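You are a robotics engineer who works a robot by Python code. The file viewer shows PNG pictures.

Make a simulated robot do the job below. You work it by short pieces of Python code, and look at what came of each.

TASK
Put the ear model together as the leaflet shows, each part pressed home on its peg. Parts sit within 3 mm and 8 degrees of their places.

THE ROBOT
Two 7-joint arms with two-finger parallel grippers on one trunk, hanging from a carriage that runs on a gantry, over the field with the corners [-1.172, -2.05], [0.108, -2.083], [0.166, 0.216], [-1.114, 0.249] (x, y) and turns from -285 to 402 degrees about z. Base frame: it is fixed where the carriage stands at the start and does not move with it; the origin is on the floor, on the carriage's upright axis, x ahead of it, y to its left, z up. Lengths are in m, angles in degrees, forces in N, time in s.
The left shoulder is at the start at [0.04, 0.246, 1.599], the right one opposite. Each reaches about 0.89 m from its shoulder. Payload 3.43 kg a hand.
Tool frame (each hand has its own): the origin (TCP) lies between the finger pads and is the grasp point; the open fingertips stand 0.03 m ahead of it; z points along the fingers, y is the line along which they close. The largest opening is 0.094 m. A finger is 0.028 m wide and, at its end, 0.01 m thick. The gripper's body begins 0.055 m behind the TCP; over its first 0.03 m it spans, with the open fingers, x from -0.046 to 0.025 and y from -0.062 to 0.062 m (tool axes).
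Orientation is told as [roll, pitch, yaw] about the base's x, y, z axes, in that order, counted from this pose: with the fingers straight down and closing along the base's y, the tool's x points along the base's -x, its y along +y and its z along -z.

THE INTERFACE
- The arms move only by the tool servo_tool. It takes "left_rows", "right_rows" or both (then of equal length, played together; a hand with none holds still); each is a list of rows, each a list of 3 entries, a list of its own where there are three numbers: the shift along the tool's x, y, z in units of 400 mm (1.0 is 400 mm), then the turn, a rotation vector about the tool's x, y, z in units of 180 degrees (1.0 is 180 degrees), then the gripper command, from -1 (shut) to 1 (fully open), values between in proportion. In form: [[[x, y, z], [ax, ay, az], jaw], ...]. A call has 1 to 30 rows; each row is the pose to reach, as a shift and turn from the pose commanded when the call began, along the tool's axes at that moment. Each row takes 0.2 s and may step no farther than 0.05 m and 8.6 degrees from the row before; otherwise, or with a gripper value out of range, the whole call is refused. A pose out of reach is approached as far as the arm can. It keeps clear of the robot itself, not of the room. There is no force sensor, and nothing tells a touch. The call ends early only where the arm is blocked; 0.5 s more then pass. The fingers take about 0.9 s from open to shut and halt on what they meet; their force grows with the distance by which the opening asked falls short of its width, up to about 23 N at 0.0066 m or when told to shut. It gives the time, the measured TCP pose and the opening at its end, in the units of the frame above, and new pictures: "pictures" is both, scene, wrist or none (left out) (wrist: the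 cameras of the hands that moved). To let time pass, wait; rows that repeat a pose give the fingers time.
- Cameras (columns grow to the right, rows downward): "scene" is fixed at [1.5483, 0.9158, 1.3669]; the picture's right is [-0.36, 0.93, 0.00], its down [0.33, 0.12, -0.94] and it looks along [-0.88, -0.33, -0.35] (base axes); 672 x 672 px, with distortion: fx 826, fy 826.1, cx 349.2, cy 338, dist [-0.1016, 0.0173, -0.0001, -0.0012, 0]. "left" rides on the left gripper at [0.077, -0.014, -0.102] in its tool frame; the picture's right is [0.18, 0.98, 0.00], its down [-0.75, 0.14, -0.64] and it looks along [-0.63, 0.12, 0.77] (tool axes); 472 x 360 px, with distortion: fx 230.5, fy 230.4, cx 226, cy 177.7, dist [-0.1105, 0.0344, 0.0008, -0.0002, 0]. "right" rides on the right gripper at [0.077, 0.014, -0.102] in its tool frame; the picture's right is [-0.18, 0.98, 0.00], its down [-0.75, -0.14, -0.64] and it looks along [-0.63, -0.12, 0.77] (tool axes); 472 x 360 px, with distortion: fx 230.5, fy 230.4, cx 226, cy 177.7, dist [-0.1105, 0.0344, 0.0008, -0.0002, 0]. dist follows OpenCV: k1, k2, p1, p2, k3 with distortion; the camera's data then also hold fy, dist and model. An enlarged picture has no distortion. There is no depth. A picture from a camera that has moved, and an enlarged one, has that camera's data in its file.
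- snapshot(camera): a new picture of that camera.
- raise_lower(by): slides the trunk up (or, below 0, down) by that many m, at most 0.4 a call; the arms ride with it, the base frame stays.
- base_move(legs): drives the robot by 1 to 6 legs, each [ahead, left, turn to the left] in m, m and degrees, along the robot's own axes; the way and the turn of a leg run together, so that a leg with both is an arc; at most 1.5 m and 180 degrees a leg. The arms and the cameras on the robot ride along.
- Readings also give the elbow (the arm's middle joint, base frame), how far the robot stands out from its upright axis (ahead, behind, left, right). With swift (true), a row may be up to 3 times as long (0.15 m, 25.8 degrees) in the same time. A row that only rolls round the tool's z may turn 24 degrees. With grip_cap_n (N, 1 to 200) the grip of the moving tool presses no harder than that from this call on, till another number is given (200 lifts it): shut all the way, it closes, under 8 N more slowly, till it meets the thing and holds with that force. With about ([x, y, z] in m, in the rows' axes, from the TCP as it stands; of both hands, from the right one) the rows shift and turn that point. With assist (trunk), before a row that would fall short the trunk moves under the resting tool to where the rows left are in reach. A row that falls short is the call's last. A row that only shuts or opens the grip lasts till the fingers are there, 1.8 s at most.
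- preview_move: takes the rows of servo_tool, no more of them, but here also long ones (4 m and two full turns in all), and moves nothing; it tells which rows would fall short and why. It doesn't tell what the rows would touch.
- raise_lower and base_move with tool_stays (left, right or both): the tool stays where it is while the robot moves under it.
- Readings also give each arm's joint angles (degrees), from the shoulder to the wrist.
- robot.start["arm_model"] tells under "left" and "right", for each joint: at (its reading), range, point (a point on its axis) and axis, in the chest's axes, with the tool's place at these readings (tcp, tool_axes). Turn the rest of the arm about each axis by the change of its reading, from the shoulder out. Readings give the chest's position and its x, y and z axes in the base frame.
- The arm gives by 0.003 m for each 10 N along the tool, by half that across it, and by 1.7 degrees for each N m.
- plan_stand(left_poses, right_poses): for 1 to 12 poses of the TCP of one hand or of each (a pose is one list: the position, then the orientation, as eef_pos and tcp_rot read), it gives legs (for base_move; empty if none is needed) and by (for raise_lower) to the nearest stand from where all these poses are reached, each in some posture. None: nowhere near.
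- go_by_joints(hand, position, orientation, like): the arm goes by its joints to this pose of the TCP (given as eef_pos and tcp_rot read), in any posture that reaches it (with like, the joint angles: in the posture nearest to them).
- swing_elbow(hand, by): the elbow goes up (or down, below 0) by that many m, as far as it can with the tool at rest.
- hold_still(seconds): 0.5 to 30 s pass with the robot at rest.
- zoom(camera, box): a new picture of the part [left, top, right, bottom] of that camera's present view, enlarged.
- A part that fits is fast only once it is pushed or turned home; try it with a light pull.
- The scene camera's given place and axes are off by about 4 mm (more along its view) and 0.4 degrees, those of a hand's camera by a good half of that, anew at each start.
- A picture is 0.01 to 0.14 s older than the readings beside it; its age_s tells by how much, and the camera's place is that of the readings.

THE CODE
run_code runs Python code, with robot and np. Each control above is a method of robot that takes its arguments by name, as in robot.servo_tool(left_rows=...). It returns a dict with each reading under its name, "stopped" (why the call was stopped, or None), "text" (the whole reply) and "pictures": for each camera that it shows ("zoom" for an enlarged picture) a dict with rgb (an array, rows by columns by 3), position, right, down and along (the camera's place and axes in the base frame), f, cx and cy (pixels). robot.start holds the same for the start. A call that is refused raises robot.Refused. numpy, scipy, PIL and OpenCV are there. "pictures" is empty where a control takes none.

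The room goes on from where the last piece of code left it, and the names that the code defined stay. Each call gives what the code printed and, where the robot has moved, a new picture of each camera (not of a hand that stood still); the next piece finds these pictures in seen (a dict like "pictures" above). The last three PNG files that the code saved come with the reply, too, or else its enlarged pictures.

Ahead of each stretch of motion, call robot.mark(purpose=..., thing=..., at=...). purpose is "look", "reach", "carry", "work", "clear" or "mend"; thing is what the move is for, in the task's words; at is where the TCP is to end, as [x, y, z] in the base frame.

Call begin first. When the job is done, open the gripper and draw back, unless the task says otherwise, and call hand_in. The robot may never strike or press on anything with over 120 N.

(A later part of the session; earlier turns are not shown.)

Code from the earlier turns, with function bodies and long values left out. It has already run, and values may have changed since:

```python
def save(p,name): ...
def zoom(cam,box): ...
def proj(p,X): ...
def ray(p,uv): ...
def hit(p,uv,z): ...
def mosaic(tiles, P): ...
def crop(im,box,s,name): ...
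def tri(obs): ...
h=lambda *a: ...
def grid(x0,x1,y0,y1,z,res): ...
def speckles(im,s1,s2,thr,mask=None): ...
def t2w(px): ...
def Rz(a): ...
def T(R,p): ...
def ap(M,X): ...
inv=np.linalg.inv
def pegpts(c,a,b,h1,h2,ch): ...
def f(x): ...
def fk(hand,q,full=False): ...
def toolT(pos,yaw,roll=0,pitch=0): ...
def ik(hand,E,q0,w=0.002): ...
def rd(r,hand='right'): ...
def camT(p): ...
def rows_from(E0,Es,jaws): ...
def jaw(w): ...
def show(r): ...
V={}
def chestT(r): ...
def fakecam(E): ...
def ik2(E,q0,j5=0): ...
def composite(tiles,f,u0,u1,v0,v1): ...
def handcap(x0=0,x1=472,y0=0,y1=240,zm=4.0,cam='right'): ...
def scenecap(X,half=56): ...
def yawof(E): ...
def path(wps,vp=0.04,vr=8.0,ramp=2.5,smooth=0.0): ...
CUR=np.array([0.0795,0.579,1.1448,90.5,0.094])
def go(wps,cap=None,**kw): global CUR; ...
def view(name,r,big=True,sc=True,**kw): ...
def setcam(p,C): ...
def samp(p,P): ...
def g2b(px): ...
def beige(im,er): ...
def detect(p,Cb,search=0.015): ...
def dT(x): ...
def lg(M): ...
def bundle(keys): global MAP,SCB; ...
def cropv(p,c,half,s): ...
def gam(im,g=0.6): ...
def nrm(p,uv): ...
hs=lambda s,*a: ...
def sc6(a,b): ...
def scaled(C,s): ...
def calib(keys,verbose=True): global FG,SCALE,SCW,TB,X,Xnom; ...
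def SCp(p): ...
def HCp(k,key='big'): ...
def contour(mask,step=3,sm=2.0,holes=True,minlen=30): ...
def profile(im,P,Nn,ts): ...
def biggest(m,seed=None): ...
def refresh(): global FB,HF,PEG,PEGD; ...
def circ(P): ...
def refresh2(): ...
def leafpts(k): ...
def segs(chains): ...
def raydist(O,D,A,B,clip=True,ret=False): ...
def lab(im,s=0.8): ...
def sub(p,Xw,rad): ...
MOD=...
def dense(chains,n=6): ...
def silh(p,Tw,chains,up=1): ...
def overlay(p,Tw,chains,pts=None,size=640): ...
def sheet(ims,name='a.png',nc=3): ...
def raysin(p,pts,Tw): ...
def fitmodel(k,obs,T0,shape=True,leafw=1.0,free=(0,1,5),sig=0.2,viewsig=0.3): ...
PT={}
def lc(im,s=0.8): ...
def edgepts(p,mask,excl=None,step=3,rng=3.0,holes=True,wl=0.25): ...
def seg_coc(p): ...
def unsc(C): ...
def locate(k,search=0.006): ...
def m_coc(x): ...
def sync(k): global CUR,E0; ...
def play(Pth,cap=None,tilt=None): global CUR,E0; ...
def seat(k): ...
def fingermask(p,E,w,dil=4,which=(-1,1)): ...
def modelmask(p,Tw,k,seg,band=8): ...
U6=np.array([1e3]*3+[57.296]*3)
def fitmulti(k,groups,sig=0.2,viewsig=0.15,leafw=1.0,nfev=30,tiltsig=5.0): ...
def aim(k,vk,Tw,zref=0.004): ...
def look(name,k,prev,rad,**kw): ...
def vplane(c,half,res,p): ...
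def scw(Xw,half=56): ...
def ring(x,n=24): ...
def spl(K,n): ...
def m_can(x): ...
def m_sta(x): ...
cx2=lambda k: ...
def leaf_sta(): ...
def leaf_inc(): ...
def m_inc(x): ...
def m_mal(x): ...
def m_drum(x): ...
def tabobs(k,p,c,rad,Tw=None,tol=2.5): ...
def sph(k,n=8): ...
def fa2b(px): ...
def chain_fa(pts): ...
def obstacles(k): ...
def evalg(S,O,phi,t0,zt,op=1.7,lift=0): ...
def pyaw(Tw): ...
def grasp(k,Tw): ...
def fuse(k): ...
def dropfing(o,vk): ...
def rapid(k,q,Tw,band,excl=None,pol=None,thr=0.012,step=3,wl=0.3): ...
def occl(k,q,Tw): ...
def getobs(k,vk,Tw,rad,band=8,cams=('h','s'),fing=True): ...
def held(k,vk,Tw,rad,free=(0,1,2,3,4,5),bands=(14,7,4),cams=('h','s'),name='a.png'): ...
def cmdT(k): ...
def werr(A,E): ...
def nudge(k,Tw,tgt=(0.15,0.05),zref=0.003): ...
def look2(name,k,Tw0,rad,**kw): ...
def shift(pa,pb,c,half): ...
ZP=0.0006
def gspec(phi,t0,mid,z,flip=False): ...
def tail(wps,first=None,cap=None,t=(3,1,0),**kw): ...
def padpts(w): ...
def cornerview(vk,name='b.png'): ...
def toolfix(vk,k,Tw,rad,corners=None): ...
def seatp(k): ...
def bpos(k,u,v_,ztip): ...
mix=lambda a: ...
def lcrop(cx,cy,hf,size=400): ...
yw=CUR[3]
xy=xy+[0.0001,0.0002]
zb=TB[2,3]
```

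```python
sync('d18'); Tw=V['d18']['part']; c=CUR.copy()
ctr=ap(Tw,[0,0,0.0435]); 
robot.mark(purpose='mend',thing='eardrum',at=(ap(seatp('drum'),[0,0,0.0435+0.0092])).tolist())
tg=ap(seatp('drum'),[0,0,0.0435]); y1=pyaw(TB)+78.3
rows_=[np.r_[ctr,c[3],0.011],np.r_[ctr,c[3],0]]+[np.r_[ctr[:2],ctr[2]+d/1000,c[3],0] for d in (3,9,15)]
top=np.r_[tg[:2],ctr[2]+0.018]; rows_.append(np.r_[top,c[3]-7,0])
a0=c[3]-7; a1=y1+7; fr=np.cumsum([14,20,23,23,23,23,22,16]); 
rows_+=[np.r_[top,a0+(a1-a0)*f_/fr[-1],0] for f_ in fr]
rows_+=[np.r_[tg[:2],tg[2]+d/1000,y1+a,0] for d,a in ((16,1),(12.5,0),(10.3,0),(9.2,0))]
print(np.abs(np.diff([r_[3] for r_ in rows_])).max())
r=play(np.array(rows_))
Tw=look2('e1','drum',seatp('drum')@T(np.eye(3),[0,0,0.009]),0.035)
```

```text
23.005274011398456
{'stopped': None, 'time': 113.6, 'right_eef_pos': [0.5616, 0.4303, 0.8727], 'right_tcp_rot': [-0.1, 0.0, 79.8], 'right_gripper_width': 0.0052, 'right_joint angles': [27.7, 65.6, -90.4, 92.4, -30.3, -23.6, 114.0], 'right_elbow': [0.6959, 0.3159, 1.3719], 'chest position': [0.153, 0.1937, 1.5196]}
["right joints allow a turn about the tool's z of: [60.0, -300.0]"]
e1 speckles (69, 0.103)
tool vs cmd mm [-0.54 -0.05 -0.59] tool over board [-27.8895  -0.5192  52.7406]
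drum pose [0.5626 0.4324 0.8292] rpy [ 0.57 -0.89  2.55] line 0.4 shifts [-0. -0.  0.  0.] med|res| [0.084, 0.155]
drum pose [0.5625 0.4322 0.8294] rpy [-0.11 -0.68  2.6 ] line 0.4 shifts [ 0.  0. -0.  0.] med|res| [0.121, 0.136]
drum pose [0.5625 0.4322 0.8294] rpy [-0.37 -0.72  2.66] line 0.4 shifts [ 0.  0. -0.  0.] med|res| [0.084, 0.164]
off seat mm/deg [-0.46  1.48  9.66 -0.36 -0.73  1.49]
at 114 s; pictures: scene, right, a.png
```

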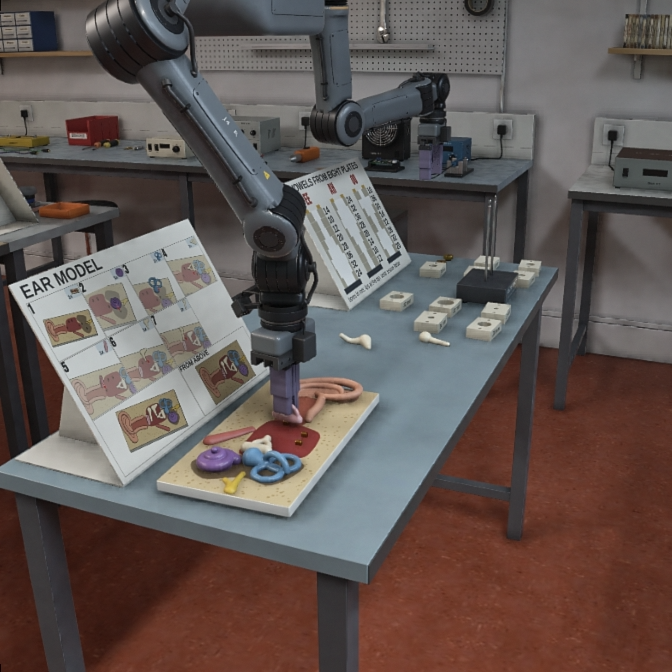

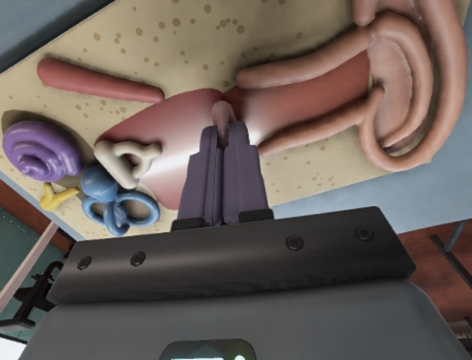

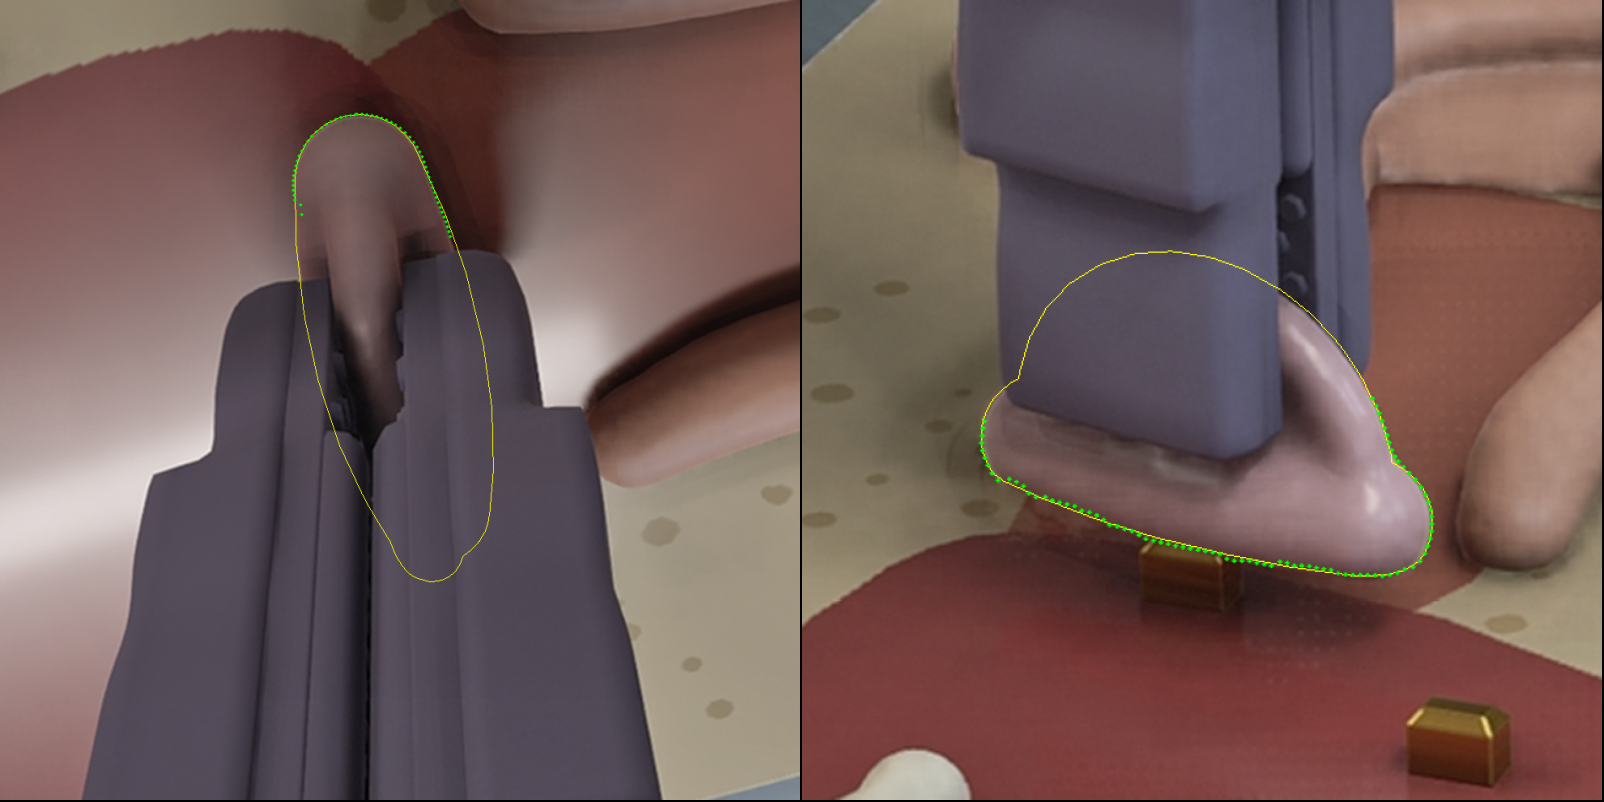

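```python
B_=nudge('drum',Tw,tgt=(0.1,0)); B_[2]+=ZP; B_[3]-=0.6
print(CUR,B_,(B_-CUR[:4])[:3]*1000)
robot.mark(purpose='carry',thing='eardrum',at=[float(a) for a in B_[:3]])
rows=np.array([np.r_[B_[:2],B_[2]+dz/1000,B_[3],0.0] for dz in (8.4,7.2,5.5,4,2.8)])
play(rows)
Tw=look('e2','drum','e1',0.035)
```

```text
[ 0.563   0.4308  0.8731 79.4753  0.    ] [ 0.5636  0.4293  0.864  78.8753] [ 0.6271 -1.4903 -9.0587]
{'stopped': None, 'time': 114.8, 'right_eef_pos': [0.5623, 0.4295, 0.8663], 'right_tcp_rot': [-0.1, 0.2, 79.5], 'right_gripper_width': 0.0052, 'right_joint angles': [27.2, 64.9, -90.3, 91.3, -29.7, -23.3, 114.0], 'right_elbow': [0.6917, 0.3197, 1.3696], 'chest position': [0.153, 0.1937, 1.5196]}
["right joints allow a turn about the tool's z of: [60.0, -300.0]"]
e2 speckles (62, 0.088)
tool vs cmd mm [-0.65  0.1  -0.15] rpy [-0.12  0.12 79.34]
drum pose [0.5631 0.4308 0.8234] rpy [-0.31 -0.8   1.97] line 0.4 shifts [ 0.  0. -0.  0.] med|res| [0.079, 0.108]
drum pose [0.5631 0.4308 0.8234] rpy [-0.36 -0.74  1.98] line 0.4 shifts [ 0.  0. -0.  0.] med|res| [0.085, 0.112]
drum pose [0.5631 0.4308 0.8235] rpy [-0.29 -0.41  2.  ] line 0.4 shifts [ 0.  0. -0.  0.] med|res| [0.083, 0.111]
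off seat mm/deg [ 0.22  0.11  3.77 -0.28 -0.42  0.83]
at 115 s; pictures: scene, right, a.png
```

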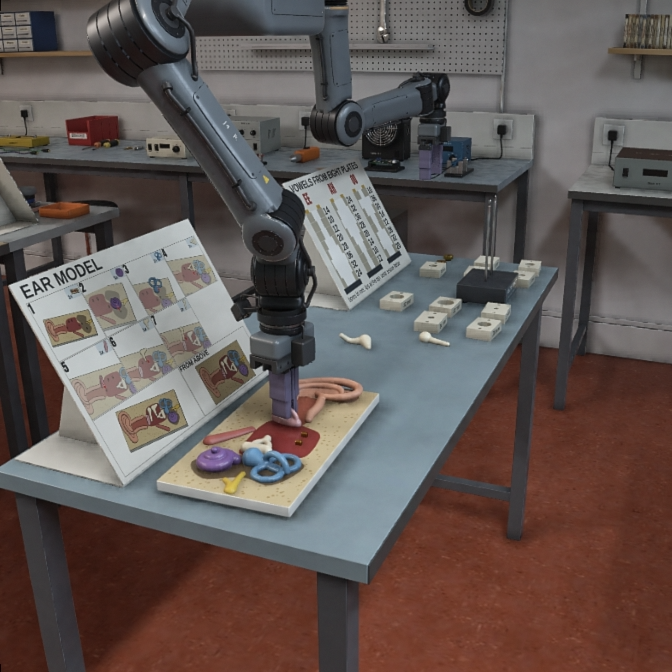

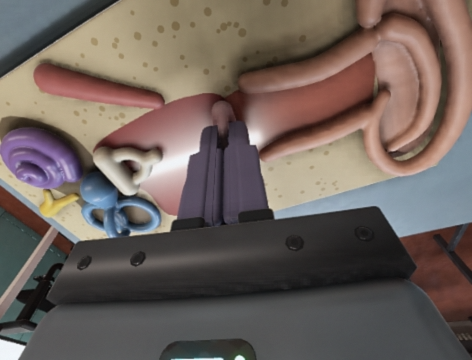

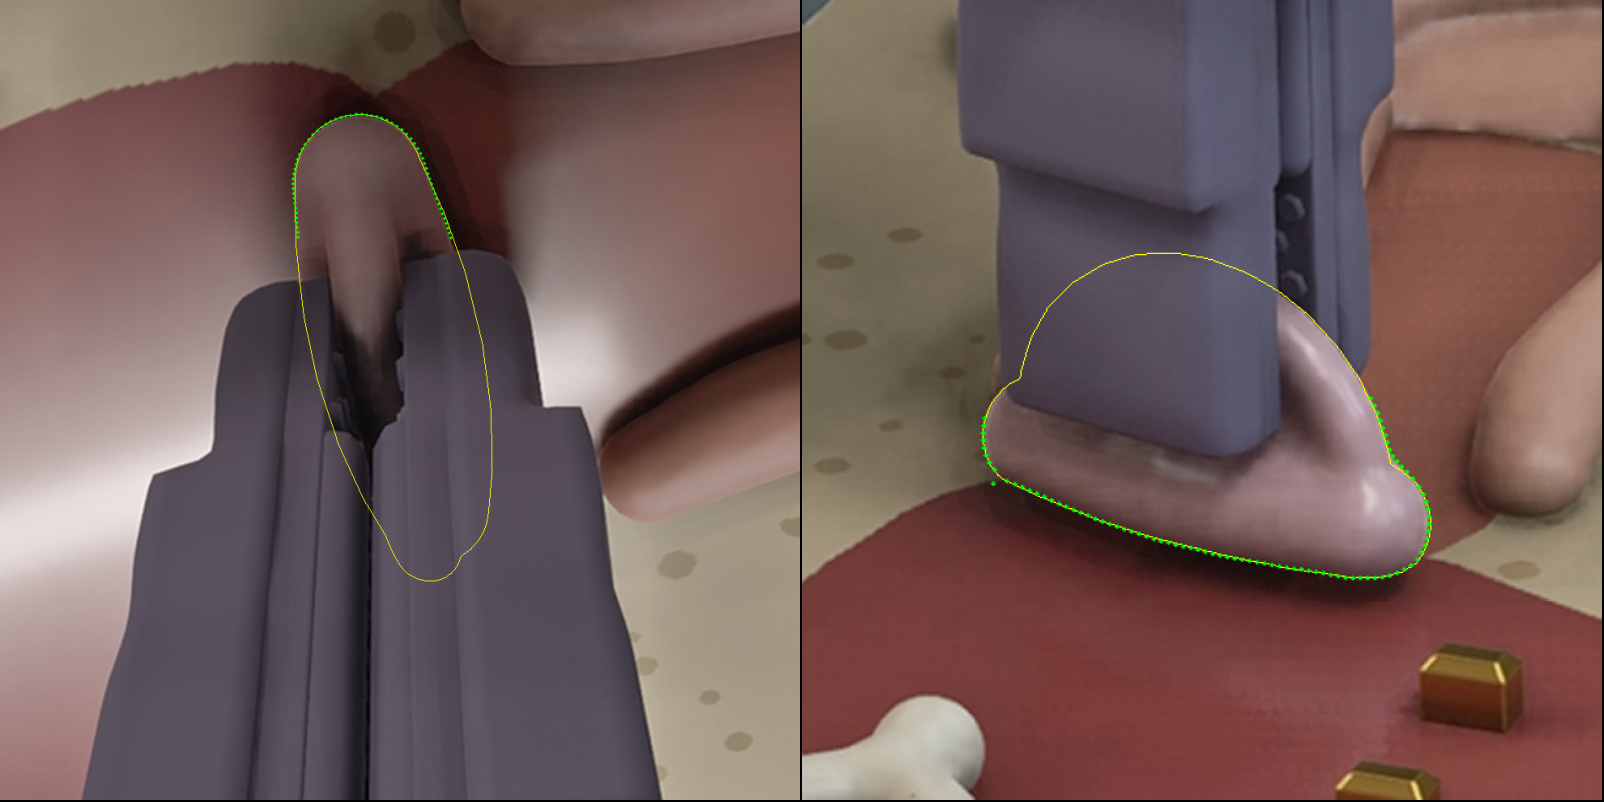

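```python
B_=nudge('drum',Tw,tgt=(0.1,0)); B_[2]+=ZP; 
print((B_-CUR[:4])[:3]*1000)
B_[:2]=CUR[:2]
robot.mark(purpose='work',thing='eardrum',at=[float(a) for a in B_[:3]])
rows=np.array([np.r_[B_[:2],B_[2]+dz/1000,B_[3],0.0] for dz in (1,-1.5,-4,-6.5)])
play(rows)
Tw=look2('e3','drum',seatp('drum'),0.035)
```

```text
[-0.0943 -0.1247 -3.1649]
{'stopped': None, 'time': 115.9, 'right_eef_pos': [0.5617, 0.4295, 0.8632], 'right_tcp_rot': [0.0, 0.1, 79.1], 'right_gripper_width': 0.0053, 'right_joint angles': [26.8, 64.4, -90.2, 90.5, -29.3, -23.0, 113.9], 'right_elbow': [0.6877, 0.3131, 1.3678], 'chest position': [0.1534, 0.1937, 1.52]}
["right joints allow a turn about the tool's z of: [70.0, -300.0]"]
e3 speckles (60, 0.092)
tool vs cmd mm [-0.66 -0.26  6.12] tool over board [-27.3641  -2.1781  43.6669]
drum pose [0.563  0.4306 0.8202] rpy [-0.19 -1.19  1.85] line 0.4 shifts [ 0.  0. -0.  0.] med|res| [0.094, 0.075]
drum pose [0.563  0.4306 0.8202] rpy [-0.19 -1.35  1.82] line 0.4 shifts [-0. -0.  0.  0.] med|res| [0.097, 0.065]
drum pose [0.563  0.4306 0.8202] rpy [-0.21 -1.33  1.85] line 0.4 shifts [-0.  0.  0.  0.] med|res| [0.097, 0.064]
off seat mm/deg [ 0.14 -0.1   0.59 -0.2  -1.33  0.68]
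at 116 s; pictures: scene, right, a.png
```

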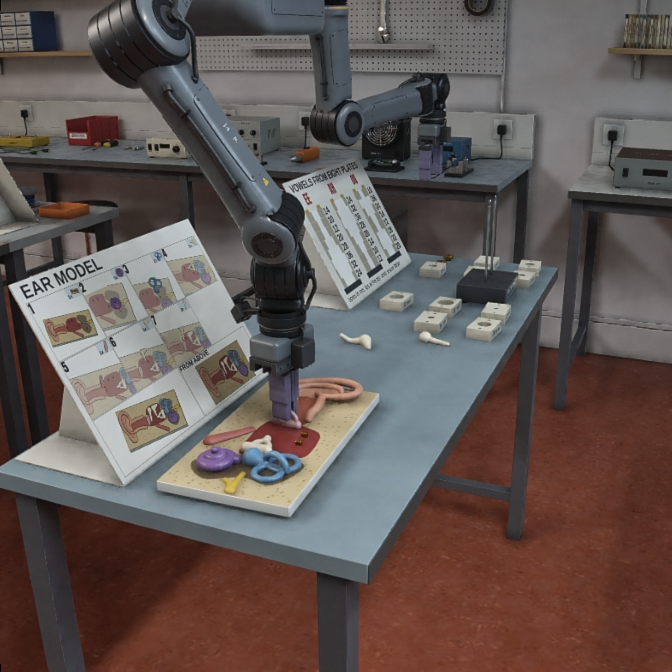

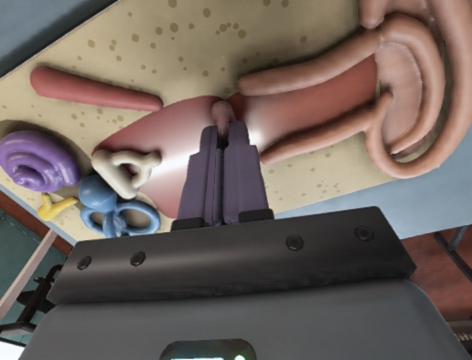

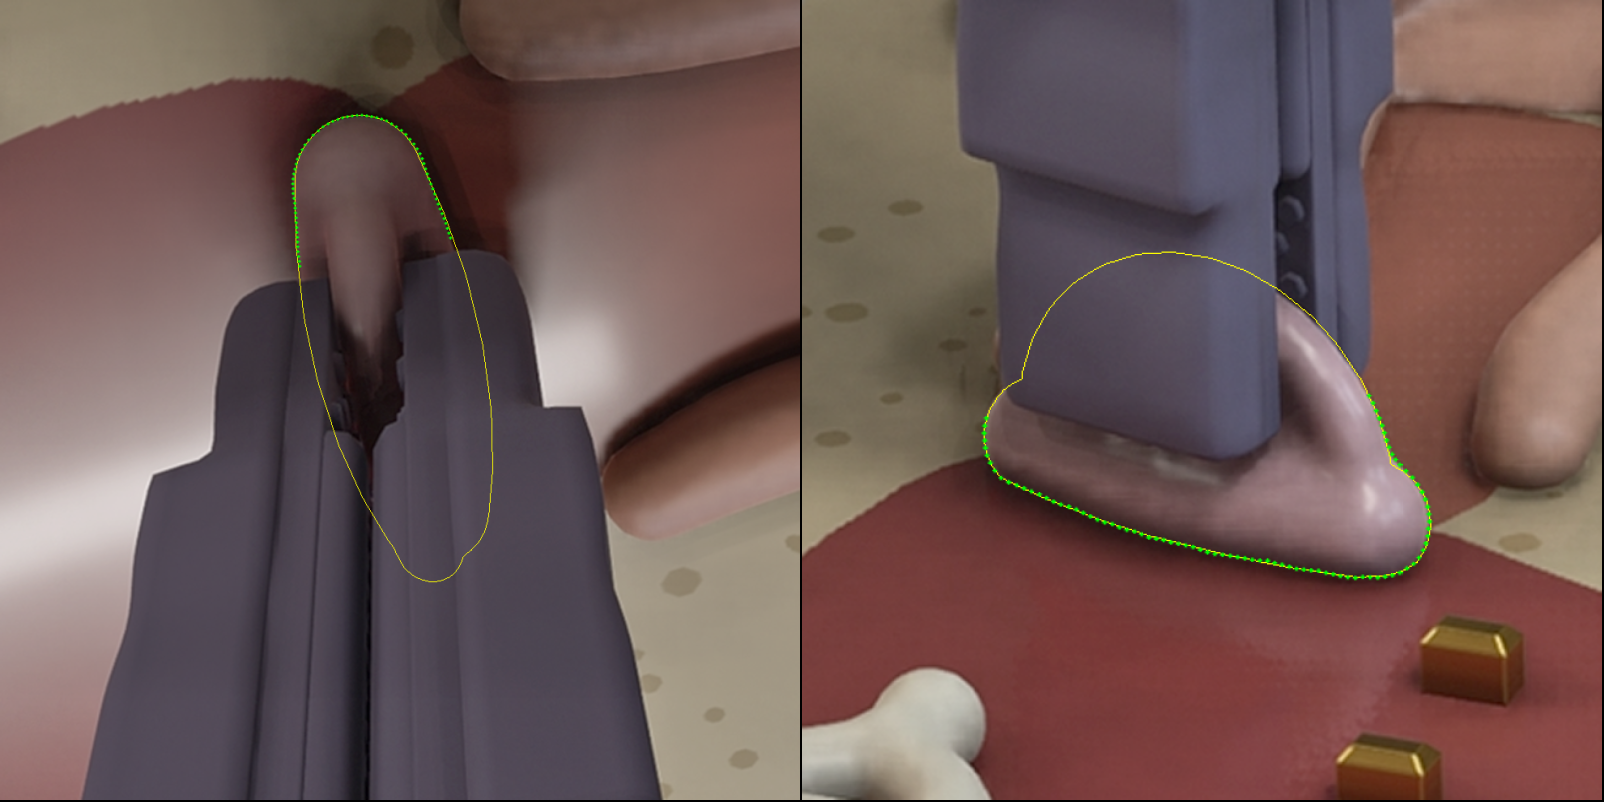

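```python
robot.mark(purpose='work',thing='eardrum',at=[float(a) for a in B_[:3]+[0,0,0.003]])
rows=np.array([np.r_[B_[:2],B_[2]+dz/1000,B_[3],0.0] for dz in (-5,-3.5,-2.2,-1.2,-0.3,0.8,2,3.2)])
play(rows,cap=1)
Tw=look2('e4','drum',seatp('drum')@T(np.eye(3),[0,0,0.001]),0.035)
```

```text
{'stopped': None, 'time': 117.9, 'right_eef_pos': [0.563, 0.4288, 0.8658], 'right_tcp_rot': [-0.5, -0.2, 79.2], 'right_gripper_width': 0.0058, 'right_joint angles': [26.8, 65.0, -90.0, 91.6, -29.5, -24.0, 114.0], 'right_elbow': [0.69, 0.3135, 1.3671], 'chest position': [0.153, 0.1937, 1.5197]}
["right joints allow a turn about the tool's z of: [60.0, -300.0]"]
e4 speckles (65, 0.107)
tool vs cmd mm [-0.87 -0.25 -0.07] tool over board [-27.6035  -2.2489  47.1862]
drum pose [0.563  0.4306 0.8229] rpy [-0.55 -0.05  1.99] line 0.4 shifts [ 0.  0. -0.  0.] med|res| [0.079, 0.121]
drum pose [0.5631 0.4306 0.8228] rpy [-0.61 -0.74  1.96] line 0.4 shifts [ 0.  0. -0.  0.] med|res| [0.082, 0.111]
drum pose [0.5631 0.4306 0.8228] rpy [-0.56 -0.66  1.94] line 0.4 shifts [ 0.  0. -0.  0.] med|res| [0.079, 0.114]
off seat mm/deg [ 0.19 -0.13  3.2  -0.56 -0.67  0.76]
at 118 s; pictures: scene, right, a.png
```

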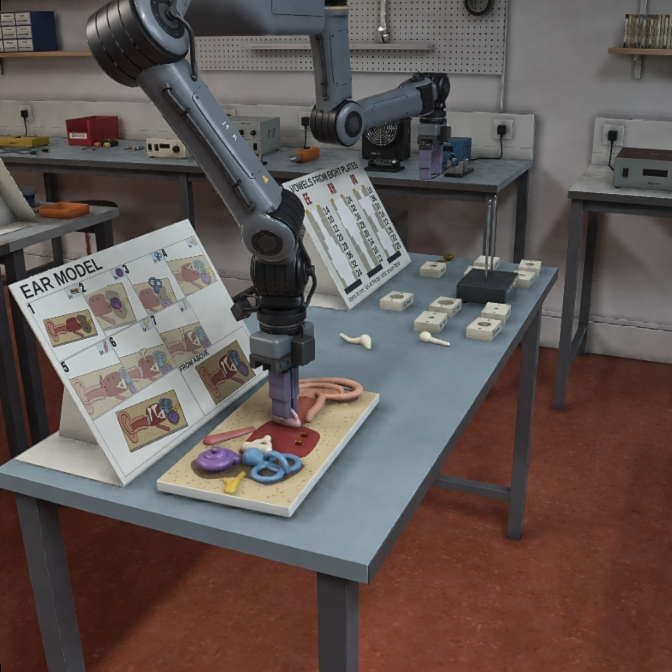

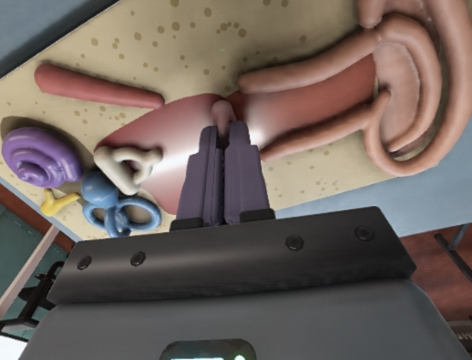

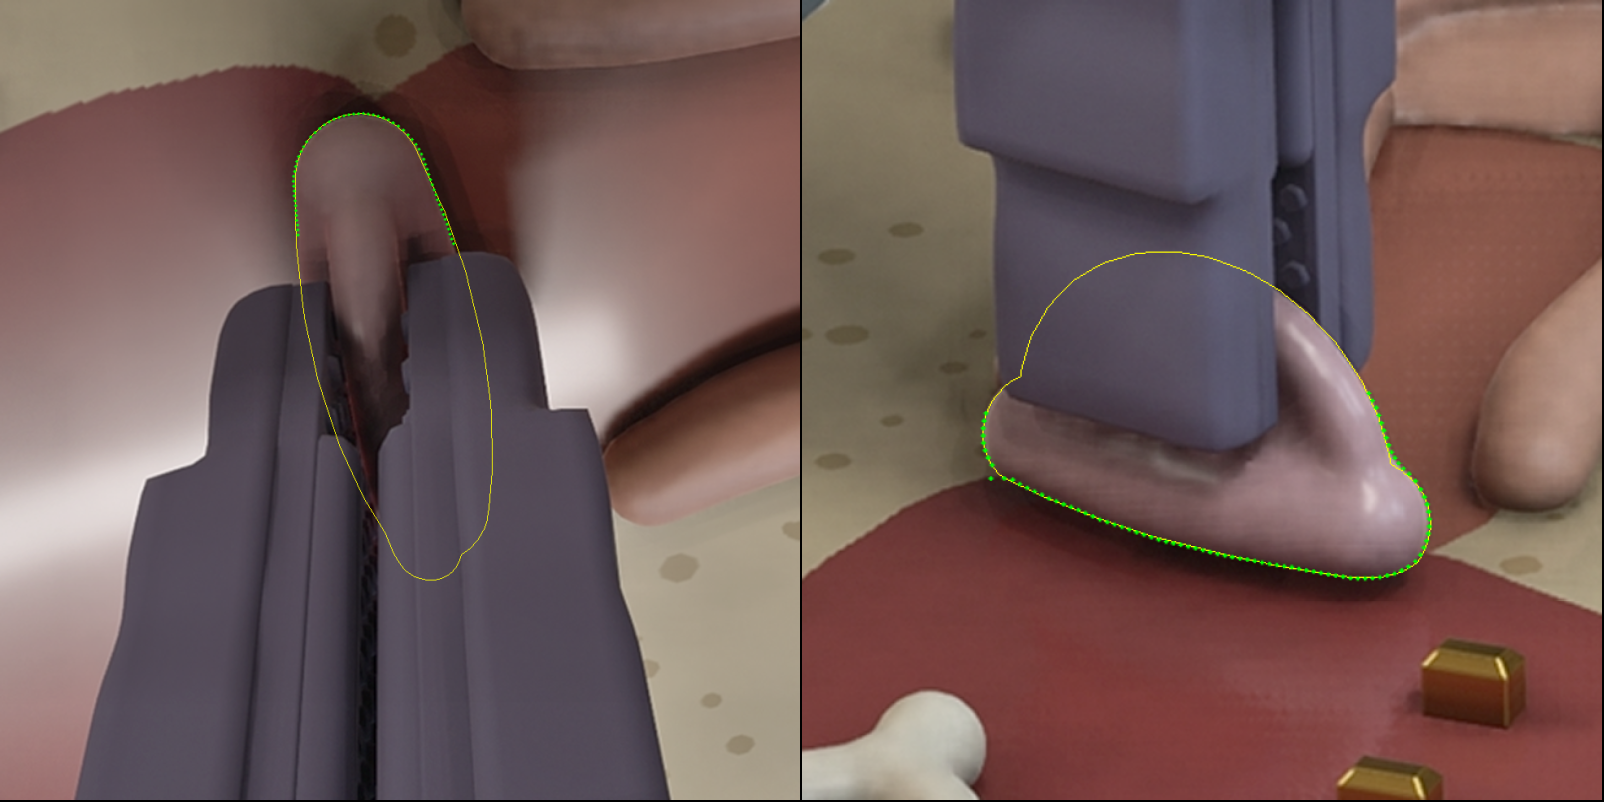

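```python
for n,v in V.items():
    if 'part' in v:
        P=v['part']; k=min(PEG,key=lambda k:np.linalg.norm(seat(k)[:2,3]-P[:2,3]))
        o=(lg(inv(seat(k))@P)*U6).round(2)
        print(n,k,'t',v['r']['time'],o,'w',v['w'],'tool z',round(ap(inv(TB),v['Et'][:3,3])[2]*1000,2),'vs cmd',((v['Et'][:3,3]-v['cmd'][:3])*1000).round(1))
print(MOD['drum']['x'].round(2))
```

```text
c2 coc t 25.3 [ 1.36  1.84 12.65  2.68 -0.23  0.84] w 0.0557 tool z 44.34 vs cmd [ 0.7  1.2 -1.4]
c3 coc t 26.4 [-0.85  0.44  6.17  3.2  -0.04 -0.25] w 0.0558 tool z 38.06 vs cmd [-1.2  0.   4.5]
c4 coc t 27.6 [ 0.6   0.33  3.13  1.84 -0.23 -0.61] w 0.0557 tool z 34.9 vs cmd [-0.9  0.6  1.3]
c5 coc t 28.4 [ 0.52  0.45 -0.39  2.26  0.14 -0.75] w 0.0557 tool z 31.13 vs cmd [-0.5  0.7  4. ]
c6 coc t 30.6 [ 0.66  0.26  3.31  3.19 -0.15 -0.66] w 0.0567 tool z 34.39 vs cmd [-0.6  0.4  0.1]
c7 coc t 32.0 [ 0.36  0.23 -0.44  1.88  0.16 -0.75] w 0.0615 tool z 35.9 vs cmd [-1.3 -0.4  0.6]
c8 coc t 34.2 [ 0.43  0.36 -0.33  2.18  0.19 -0.55] w 0.0558 tool z 30.66 vs cmd [-0.   1.2  5.6]
c9 coc t 36.6 [ 0.39  0.37 -0.26  2.07  0.4  -0.52] w 0.0567 tool z 33.92 vs cmd [ 0.   1.  -0.7]
k2 can t 47.0 [ 0.57  2.12 11.44  0.31 -0.09  0.27] w 0.0079 tool z 51.94 vs cmd [ 0.1  1.8 -0.7]
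k3 can t 47.6 [-0.38  0.53  8.71  0.8   0.11  0.32] w 0.0079 tool z 49.61 vs cmd [-1.   0.4  0.6]
k4 can t 48.9 [ 0.11 -0.11  1.82  0.66  0.13  0.31] w 0.0079 tool z 42.97 vs cmd [-1.3  0.2  1.1]
k5 can t 49.8 [0.06 0.12 0.86 0.15 0.22 0.25] w 0.0079 tool z 41.59 vs cmd [-1.2  0.6  8.2]
k6 can t 51.7 [ 0.17 -0.17  2.09  0.21  0.28  0.28] w 0.0085 tool z 44.4 vs cmd [-1.3 -0.6  0.6]
k7 can t 53.3 [0.47 0.27 4.11 0.13 0.35 0.28] w 0.0085 tool z 46.51 vs cmd [-1.1 -0.2  0.2]
k8 can t 54.1 [ 0.25 -0.03  0.71  0.19  0.26  0.36] w 0.0175 tool z 47.3 vs cmd [-1.1  0.3  0.9]
s2 sta t 64.4 [1.52 1.91 9.47 0.06 0.75 0.26] w 0.0507 tool z 40.3 vs cmd [ 0.7  1.3 -0.1]
s3 sta t 65.7 [ 0.39 -0.39  4.33  0.61  0.33  0.25] w 0.0507 tool z 34.81 vs cmd [ 1.3  1.1 -0.1]
s4 sta t 66.7 [ 0.35 -0.21  1.3   0.14  0.09  0.29] w 0.0507 tool z 30.67 vs cmd [1.4 1.5 4.5]
s5 sta t 70.6 [0.24 0.   1.26 0.58 0.09 0.14] w 0.0 tool z 43.51 vs cmd [2.7 2.4 5.8]
d2 drum t 80.2 [ 1.02  0.67 10.48 -0.12 -0.39  0.95] w 0.0051 tool z 53.33 vs cmd [ 0.6  1.5 -0.5]
d3 drum t 81.6 [ 0.23  0.37  2.8  -0.05  0.32  0.48] w 0.0051 tool z 45.89 vs cmd [ 0.6  1.8 -1.3]
d4 drum t 82.7 [ 0.33  0.34  0.71 -0.07 -0.75  0.53] w 0.0051 tool z 43.83 vs cmd [0.7 1.8 5. ]
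d5 drum t 83.7 [0.2  0.35 4.35 0.13 1.2  0.53] w 0.0051 tool z 47.39 vs cmd [ 0.6  1.8 -0.5]
d6 drum t 84.5 [ 0.51  0.19  0.78  0.08 -0.74 -0.15] w 0.016 tool z 47.31 vs cmd [ 0.6  1.9 -0.6]
d7 drum t 86.6 [ 0.26  0.2   0.74 -0.09 -0.9   0.43] w 0.0049 tool z 44.59 vs cmd [0.8 2.  6.3]
d8 drum t 87.8 [0.04 0.2  2.88 0.   0.89 0.46] w 0.0048 tool z 46.59 vs cmd [ 0.7  2.  -0.1]
d9 drum t 88.9 [0.09 0.18 3.07 0.05 1.02 0.46] w 0.0061 tool z 46.89 vs cmd [0.7 2.  0.2]
d10 drum t 93.0 [ 0.   -0.23  4.1   0.25  0.91  0.44] w 0.0057 tool z 46.68 vs cmd [ 0.6  1.6 -0.6]
d11 drum t 94.9 [ 0.27  0.02  0.66 -0.01 -0.7   0.6 ] w 0.0048 tool z 43.05 vs cmd [ 0.7  1.7 11.8]
d12 drum t 99.9 [-0.06 -0.03  2.56  2.8   1.01  0.46] w 0.0059 tool z 47.41 vs cmd [ 0.7  1.8 -0.2]
d13 drum t 100.6 [0.22 0.06 2.03 2.38 0.79 3.31] w 0.0059 tool z 46.63 vs cmd [0.8 2.1 0.2]
d14 drum t 101.4 [ 0.24 -0.04  0.8   0.12 -0.56  2.2 ] w 0.0161 tool z 46.62 vs cmd [1.2 0.9 0.2]
d15 drum t 105.6 [ 0.39 -0.05  0.89  0.02 -0.77  2.44] w 0.006 tool z 43.22 vs cmd [0.9 1.8 0.2]
d16 drum t 106.5 [ 0.28 -0.12  0.75  0.12 -0.5   2.34] w 0.0156 tool z 42.58 vs cmd [ 1.1  1.4 -0.5]
d17 drum t 108.7 [ 0.15 -0.13  0.85  0.07 -0.78 -1.08] w 0.0055 tool z 44.56 vs cmd [ 0.9  1.9 -0.2]
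d18 drum t 109.5 [ 0.16 -0.12  0.69  0.02 -0.6  -1.46] w 0.0156 tool z 44.55 vs cmd [ 1.   1.9 -0.2]
e1 drum t 113.6 [-0.43  1.46  9.81 -0.36 -0.73  1.49] w 0.0052 tool z 52.74 vs cmd [-0.6 -0.  -0.7]
e2 drum t 114.8 [ 0.15  0.07  3.85 -0.28 -0.42  0.83] w 0.0052 tool z 46.99 vs cmd [-0.6  0.1 -0.2]
e3 drum t 115.9 [ 0.1  -0.17  0.6  -0.2  -1.33  0.68] w 0.0053 tool z 43.67 vs cmd [-0.6 -0.2  6.1]
e4 drum t 117.9 [ 0.19 -0.13  3.2  -0.56 -0.67  0.76] w 0.0058 tool z 47.19 vs cmd [-0.9 -0.3 -0.1]
[27.34 19.74  3.49  0.36  6.23  2.6  18.94  6.49 17.87  3.24]
at 118 s; pictures: none, as the robot has not moved
```

```python
S=sph('can'); print(S.shape, 'top',(S[:,2]+S[:,3]).max())
hi=S[(S[:,2]+S[:,3])>19.5]; print(np.round(hi[::max(1,len(hi)//40)],1))
Sc=sph('coc')+np.r_[PEG['coc']-PEG['can'],0,0]; print('coc top',(Sc[:,2]+Sc[:,3]).max())
def boxcl(O,psi,c,zt,hx=14,hy=10.8):
    a=np.radians(psi-pyaw(TB)); ex=np.array([np.cos(a),np.sin(a)]); ey=np.array([-ex[1],ex[0]]); d=O[:,:2]-c
    return (np.sqrt(np.maximum(abs(d@ex)-hx,0)**2+np.maximum(abs(d@ey)-hy,0)**2+np.maximum(zt-O[:,2],0)**2)-O[:,3]).min()
far=S[np.linalg.norm(S[:,:2],axis=1)>14]
for psi in (60,79,90,100,120): print(psi,round(boxcl(far,psi,np.zeros(2),20.3),1),round(boxcl(Sc,psi,np.zeros(2),20.3),1), round(boxcl(far,psi,np.zeros(2),35,14,17),1))
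print(S[np.argmax(S[:,3])])
print(MOD['inc']['x'].round(2))
print(MOD['mal']['x'].round(2))
print(PT['inc'],PT['mal'])
```

```text
(512, 4) top 27.560035092000742
[[-0.1 -0.8  5.6 14.6]
 [13.8 50.7 17.9  4.5]
 [12.6 47.  20.7  4.5]
 [11.3 42.7 22.5  4.5]
 [ 9.9 38.1 23.1  4.5]
 [ 8.5 33.4 22.5  4.5]
 [ 7.1 29.1 20.7  4.5]
 [ 6.  25.4 17.9  4.5]
 [13.6 50.2 18.3  4.5]
 [12.4 46.4 21.   4.5]
 [11.1 42.  22.6  4.5]
 [ 9.7 37.4 23.   4.5]
 [ 8.3 32.8 22.2  4.5]
 [ 7.  28.6 20.3  4.5]
 [ 5.9 25.  17.4  4.5]
 [14.4 52.8 15.3  4.5]
 [13.5 49.7 18.7  4.5]
 [12.3 45.8 21.2  4.5]
 [10.9 41.4 22.7  4.5]
 [ 9.5 36.7 22.9  4.5]
 [ 8.1 32.2 22.   4.5]
 [ 6.8 28.1 19.9  4.5]
 [ 5.7 24.6 16.8  4.5]
 [14.3 52.4 15.8  4.5]
 [13.3 49.1 19.1  4.5]
 [12.1 45.2 21.5  4.5]
 [10.7 40.7 22.8  4.5]
 [ 9.3 36.1 22.8  4.5]
 [ 7.9 31.6 21.7  4.5]
 [ 6.6 27.5 19.5  4.5]
 [ 5.6 24.2 16.3  4.5]
 [14.2 51.9 16.3  4.5]
 [13.1 48.6 19.5  4.5]
 [11.9 44.5 21.7  4.5]
 [10.5 40.  22.8  4.5]
 [ 9.1 35.4 22.8  4.5]
 [ 7.7 31.  21.5  4.5]
 [ 6.5 27.  19.1  4.5]
 [ 5.5 23.8 15.8  4.5]
 [14.  51.5 16.8  4.5]
 [13.  48.1 19.9  4.5]
 [11.7 43.9 22.   4.5]
 [10.3 39.4 22.9  4.5]
 [ 8.9 34.8 22.7  4.5]
 [ 7.5 30.4 21.2  4.5]
 [ 6.3 26.5 18.7  4.5]
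 [ 5.4 23.4 15.3  4.5]
 [13.9 51.1 17.4  4.5]
 [12.8 47.5 20.3  4.5]
 [11.5 43.3 22.2  4.5]
 [10.1 38.7 23.   4.5]
 [ 8.7 34.1 22.6  4.5]
 [ 7.3 29.7 21.   4.5]
 [ 6.2 25.9 18.3  4.5]
 [13.8 50.7 17.9  4.5]
 [12.6 47.  20.7  4.5]
 [11.3 42.7 22.5  4.5]
 [ 9.9 38.1 23.1  4.5]
 [ 8.5 33.4 22.5  4.5]
 [ 7.1 29.1 20.7  4.5]
 [ 6.  25.4 17.9  4.5]]
coc top 27.287040808427093
60 5.5 9.8 15.7
79 6.5 8.8 16.5
90 6.1 9.6 16.1
100 5.2 10.3 15.2
120 3.7 10.7 12.3
[-0.07   -0.767   5.6359 14.616 ]
[ -0.14  -0.21   9.69  11.69   1.37   0.56   9.31  11.2   24.09  11.75   6.16   4.98   0.39  -4.68   9.18   9.1    0.94 -16.11   7.25   6.55   1.61 -27.33
   6.94   5.24   2.76 -35.82  10.91   4.74   4.65 -44.98  17.88   4.34]
[ -0.12  -0.08   6.35  12.08  -1.77  -8.13   3.88   6.86  -5.57 -28.78   2.97   5.57  -8.92 -49.02   2.44   4.52]
[[ 0.9912 -0.1321  0.      0.1622]
 [ 0.1321  0.9912  0.      0.4084]
 [ 0.      0.      1.      0.7999]
 [ 0.      0.      0.      1.    ]] [[-0.9982 -0.0595  0.      0.1048]
 [ 0.0595 -0.9982  0.      0.511 ]
 [ 0.      0.      1.      0.7999]
 [ 0.      0.      0.      1.    ]]
at 118 s; pictures: none, as the robot has not moved
```

```python
robot.mark(purpose='work',thing='eardrum',at=[float(a) for a in B_[:3]])
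R_=lambda dz,w:np.r_[B_[:2],B_[2]+dz/1000,B_[3],w]
play(np.array([R_(dz,0.0) for dz in (2,0,-2.5,-5,-7.5)]),cap=200)
Tw=look2('e5','drum',seatp('drum'),0.035)
if abs(lg(inv(seat('drum'))@Tw)[2]*1000-0.6)<0.4:
    robot.mark(purpose='clear',thing='eardrum',at=[float(a) for a in B_[:3]+[0,0,0.001]])
    play(np.array([R_(-4.5,0.0),R_(-1.2,0.0),R_(-1.2,0.016)]))
    Tw=look2('e6','drum',seatp('drum'),0.035)
```

```text
{'stopped': None, 'time': 119.2, 'right_eef_pos': [0.5627, 0.4295, 0.863], 'right_tcp_rot': [0.2, 0.2, 79.3], 'right_gripper_width': 0.0052, 'right_joint angles': [26.5, 64.3, -89.8, 90.3, -29.4, -22.7, 113.5], 'right_elbow': [0.6888, 0.3179, 1.3623], 'chest position': [0.1535, 0.1937, 1.5199]}
["right joints allow a turn about the tool's z of: [70.0, -300.0]"]
e5 speckles (60, 0.074)
tool vs cmd mm [-0.37  0.2   6.58] tool over board [-27.0777  -1.8179  43.1222]
drum pose [0.5633 0.4308 0.8199] rpy [-0.18 -1.6   1.85] line 0.4 shifts [ 0.  0. -0.  0.] med|res| [0.103, 0.074]
drum pose [0.5633 0.4308 0.82  ] rpy [-0.16 -1.53  1.85] line 0.4 shifts [-0.  0.  0.  0.] med|res| [0.095, 0.075]
drum pose [0.5633 0.4308 0.8199] rpy [-0.21 -1.81  1.81] line 0.4 shifts [ 0.  0. -0.  0.] med|res| [0.095, 0.077]
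off seat mm/deg [ 0.43  0.09  0.3  -0.2  -1.82  0.63]
{'stopped': None, 'time': 120.3, 'right_eef_pos': [0.5636, 0.4287, 0.8615], 'right_tcp_rot': [-0.3, -0.1, 79.3], 'right_gripper_width': 0.0161, 'right_joint angles': [26.4, 64.3, -89.8, 90.4, -29.2, -23.6, 113.6], 'right_elbow': [0.691, 0.3157, 1.3644], 'chest position': [0.153, 0.1937, 1.5195]}
["right joints allow a turn about the tool's z of: [60.0, -300.0]"]
e6 speckles (58, 0.08)
tool vs cmd mm [-0.75 -0.09 -0.77] tool over board [-27.4089  -2.1059  42.0163]
drum pose [0.5625 0.4308 0.8202] rpy [-0.31 -0.07  2.2 ] line 0.4 shifts [-0. -0.  0. -0.] med|res| [0.133, 0.1]
drum pose [0.5622 0.4306 0.8202] rpy [-0.6   1.02  2.91] line 0.4 shifts [-0.01 -0.01  0.02 -0.  ] med|res| [0.15, 0.108]
drum pose [0.5623 0.4307 0.8201] rpy [-0.59  0.87  2.84] line 0.4 shifts [-0.01 -0.01  0.01 -0.  ] med|res| [0.15, 0.108]
off seat mm/deg [-0.6  -0.09  0.46 -0.6   0.86  1.67]
at 120 s; pictures: scene, right, a.png
```

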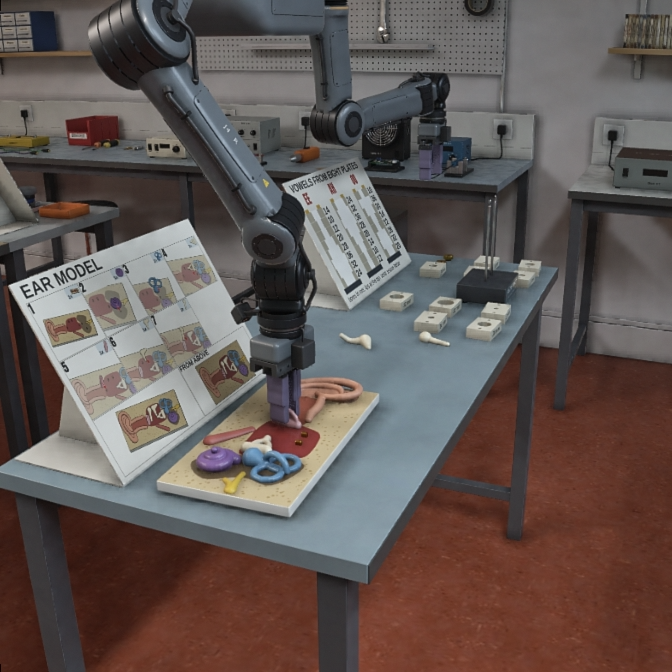

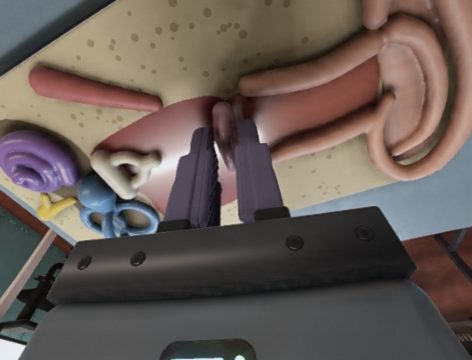

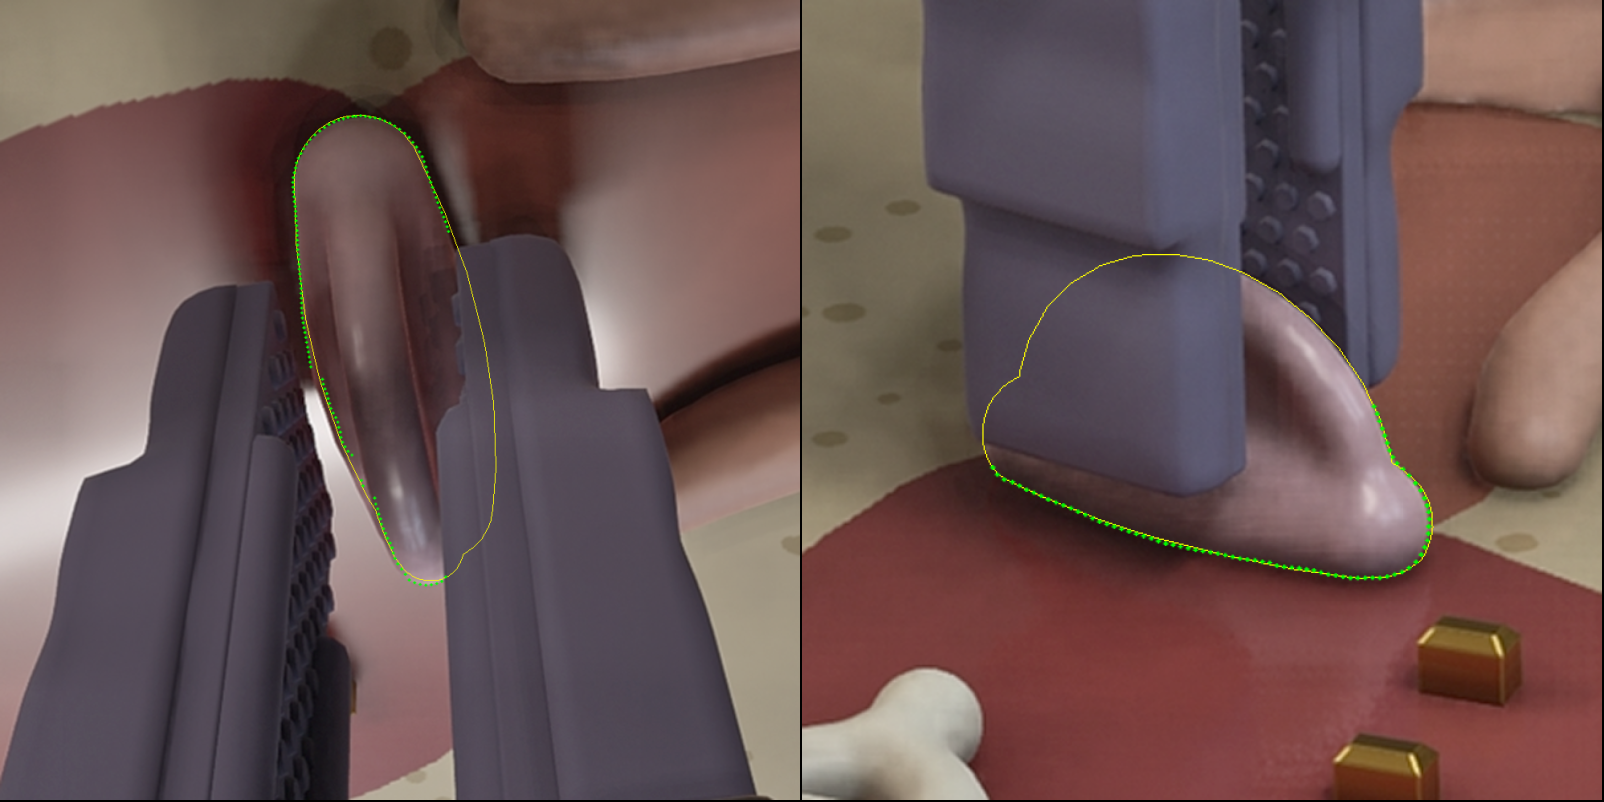

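```python
off=np.array([-0.0006,0.0,0.0])
ball=ap(seatp('can'),[0,-0.0007,0.0203+0.030])-off
robot.mark(purpose='mend',thing='semicircular canals',at=[float(a) for a in ball])
c0=CUR.copy()
W=[np.r_[c0[:2],c0[2]+0.014,c0[3],0.016],np.r_[c0[0]+0.002,c0[1],c0[2]+0.026,c0[3],0.016],np.r_[c0[0]+0.035,c0[1]+0.002,c0[2]+0.033,81,0.008],
   np.r_[ball[0]-0.025,ball[1]-0.001,ball[2]+0.021,84,0.0],np.r_[ball[0]-0.001,ball[1],ball[2]+0.011,85,0.0],np.r_[ball[:2],ball[2]+0.005,85,0.0]]
P_=path([CUR]+W,vp=0.022,ramp=2.0)
P_=np.vstack([P_]+[np.r_[ball[:2],ball[2]+dz/1000,85,0.0] for dz in (2,-0.5,-3,-5.5,-7.5)])
print(np.c_[ap(inv(TB),P_[:,:3])*1000,P_[:,3],P_[:,4]*1000].round(1))
play(P_)
Tc=look2('k9','can',seatp('can'),0.05)
```

```text
[[-26.7  -2.   48.2  78.9  16. ]
 [-25.9  -2.1  64.5  78.9  16. ]
 [ -8.5  -1.5  74.4  79.9  12. ]
 [ 13.1  -0.5  75.8  81.3   7.1]
 [ 34.9   0.8  75.   82.4   3.2]
 [ 56.6   2.1  73.2  83.5   0.4]
 [ 78.    2.8  69.6  84.5   0. ]
 [ 91.4   3.   61.3  85.    0. ]
 [ 92.2   3.   55.9  85.    0. ]
 [ 92.2   3.   52.9  85.    0. ]
 [ 92.2   3.   50.4  85.    0. ]
 [ 92.2   3.   47.9  85.    0. ]
 [ 92.2   3.   45.4  85.    0. ]
 [ 92.2   3.   43.4  85.    0. ]]
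{'stopped': None, 'time': 123.3, 'right_eef_pos': [0.6811, 0.4357, 0.87], 'right_tcp_rot': [0.1, 0.0, 85.2], 'right_gripper_width': 0.0002, 'right_joint angles': [27.9, 69.4, -90.7, 78.1, -27.5, -7.5, 99.6], 'right_elbow': [0.7047, 0.3096, 1.3937], 'chest position': [0.1535, 0.1938, 1.5209]}
["right joints allow a turn about the tool's z of: [80.0, -290.0]"]
k9 speckles (74, 0.077)
tool vs cmd mm [-1.23 -0.21  6.67] tool over board [90.9388  2.7823 50.1028]
can pose [0.6819 0.4375 0.8203] rpy [0.26 0.19 1.44] line 0.4 shifts [-0.   -0.    0.01  0.  ] med|res| [0.121, 0.053]
can pose [0.6819 0.4375 0.8203] rpy [0.26 0.18 1.46] line 0.4 shifts [-0.   -0.    0.01  0.  ] med|res| [0.123, 0.053]
can pose [0.6819 0.4375 0.8203] rpy [0.18 0.2  1.45] line 0.4 shifts [-0.   -0.    0.01  0.  ] med|res| [0.116, 0.052]
off seat mm/deg [0.12 0.06 0.68 0.18 0.2  0.27]
at 123 s; pictures: scene, right, a.png
```

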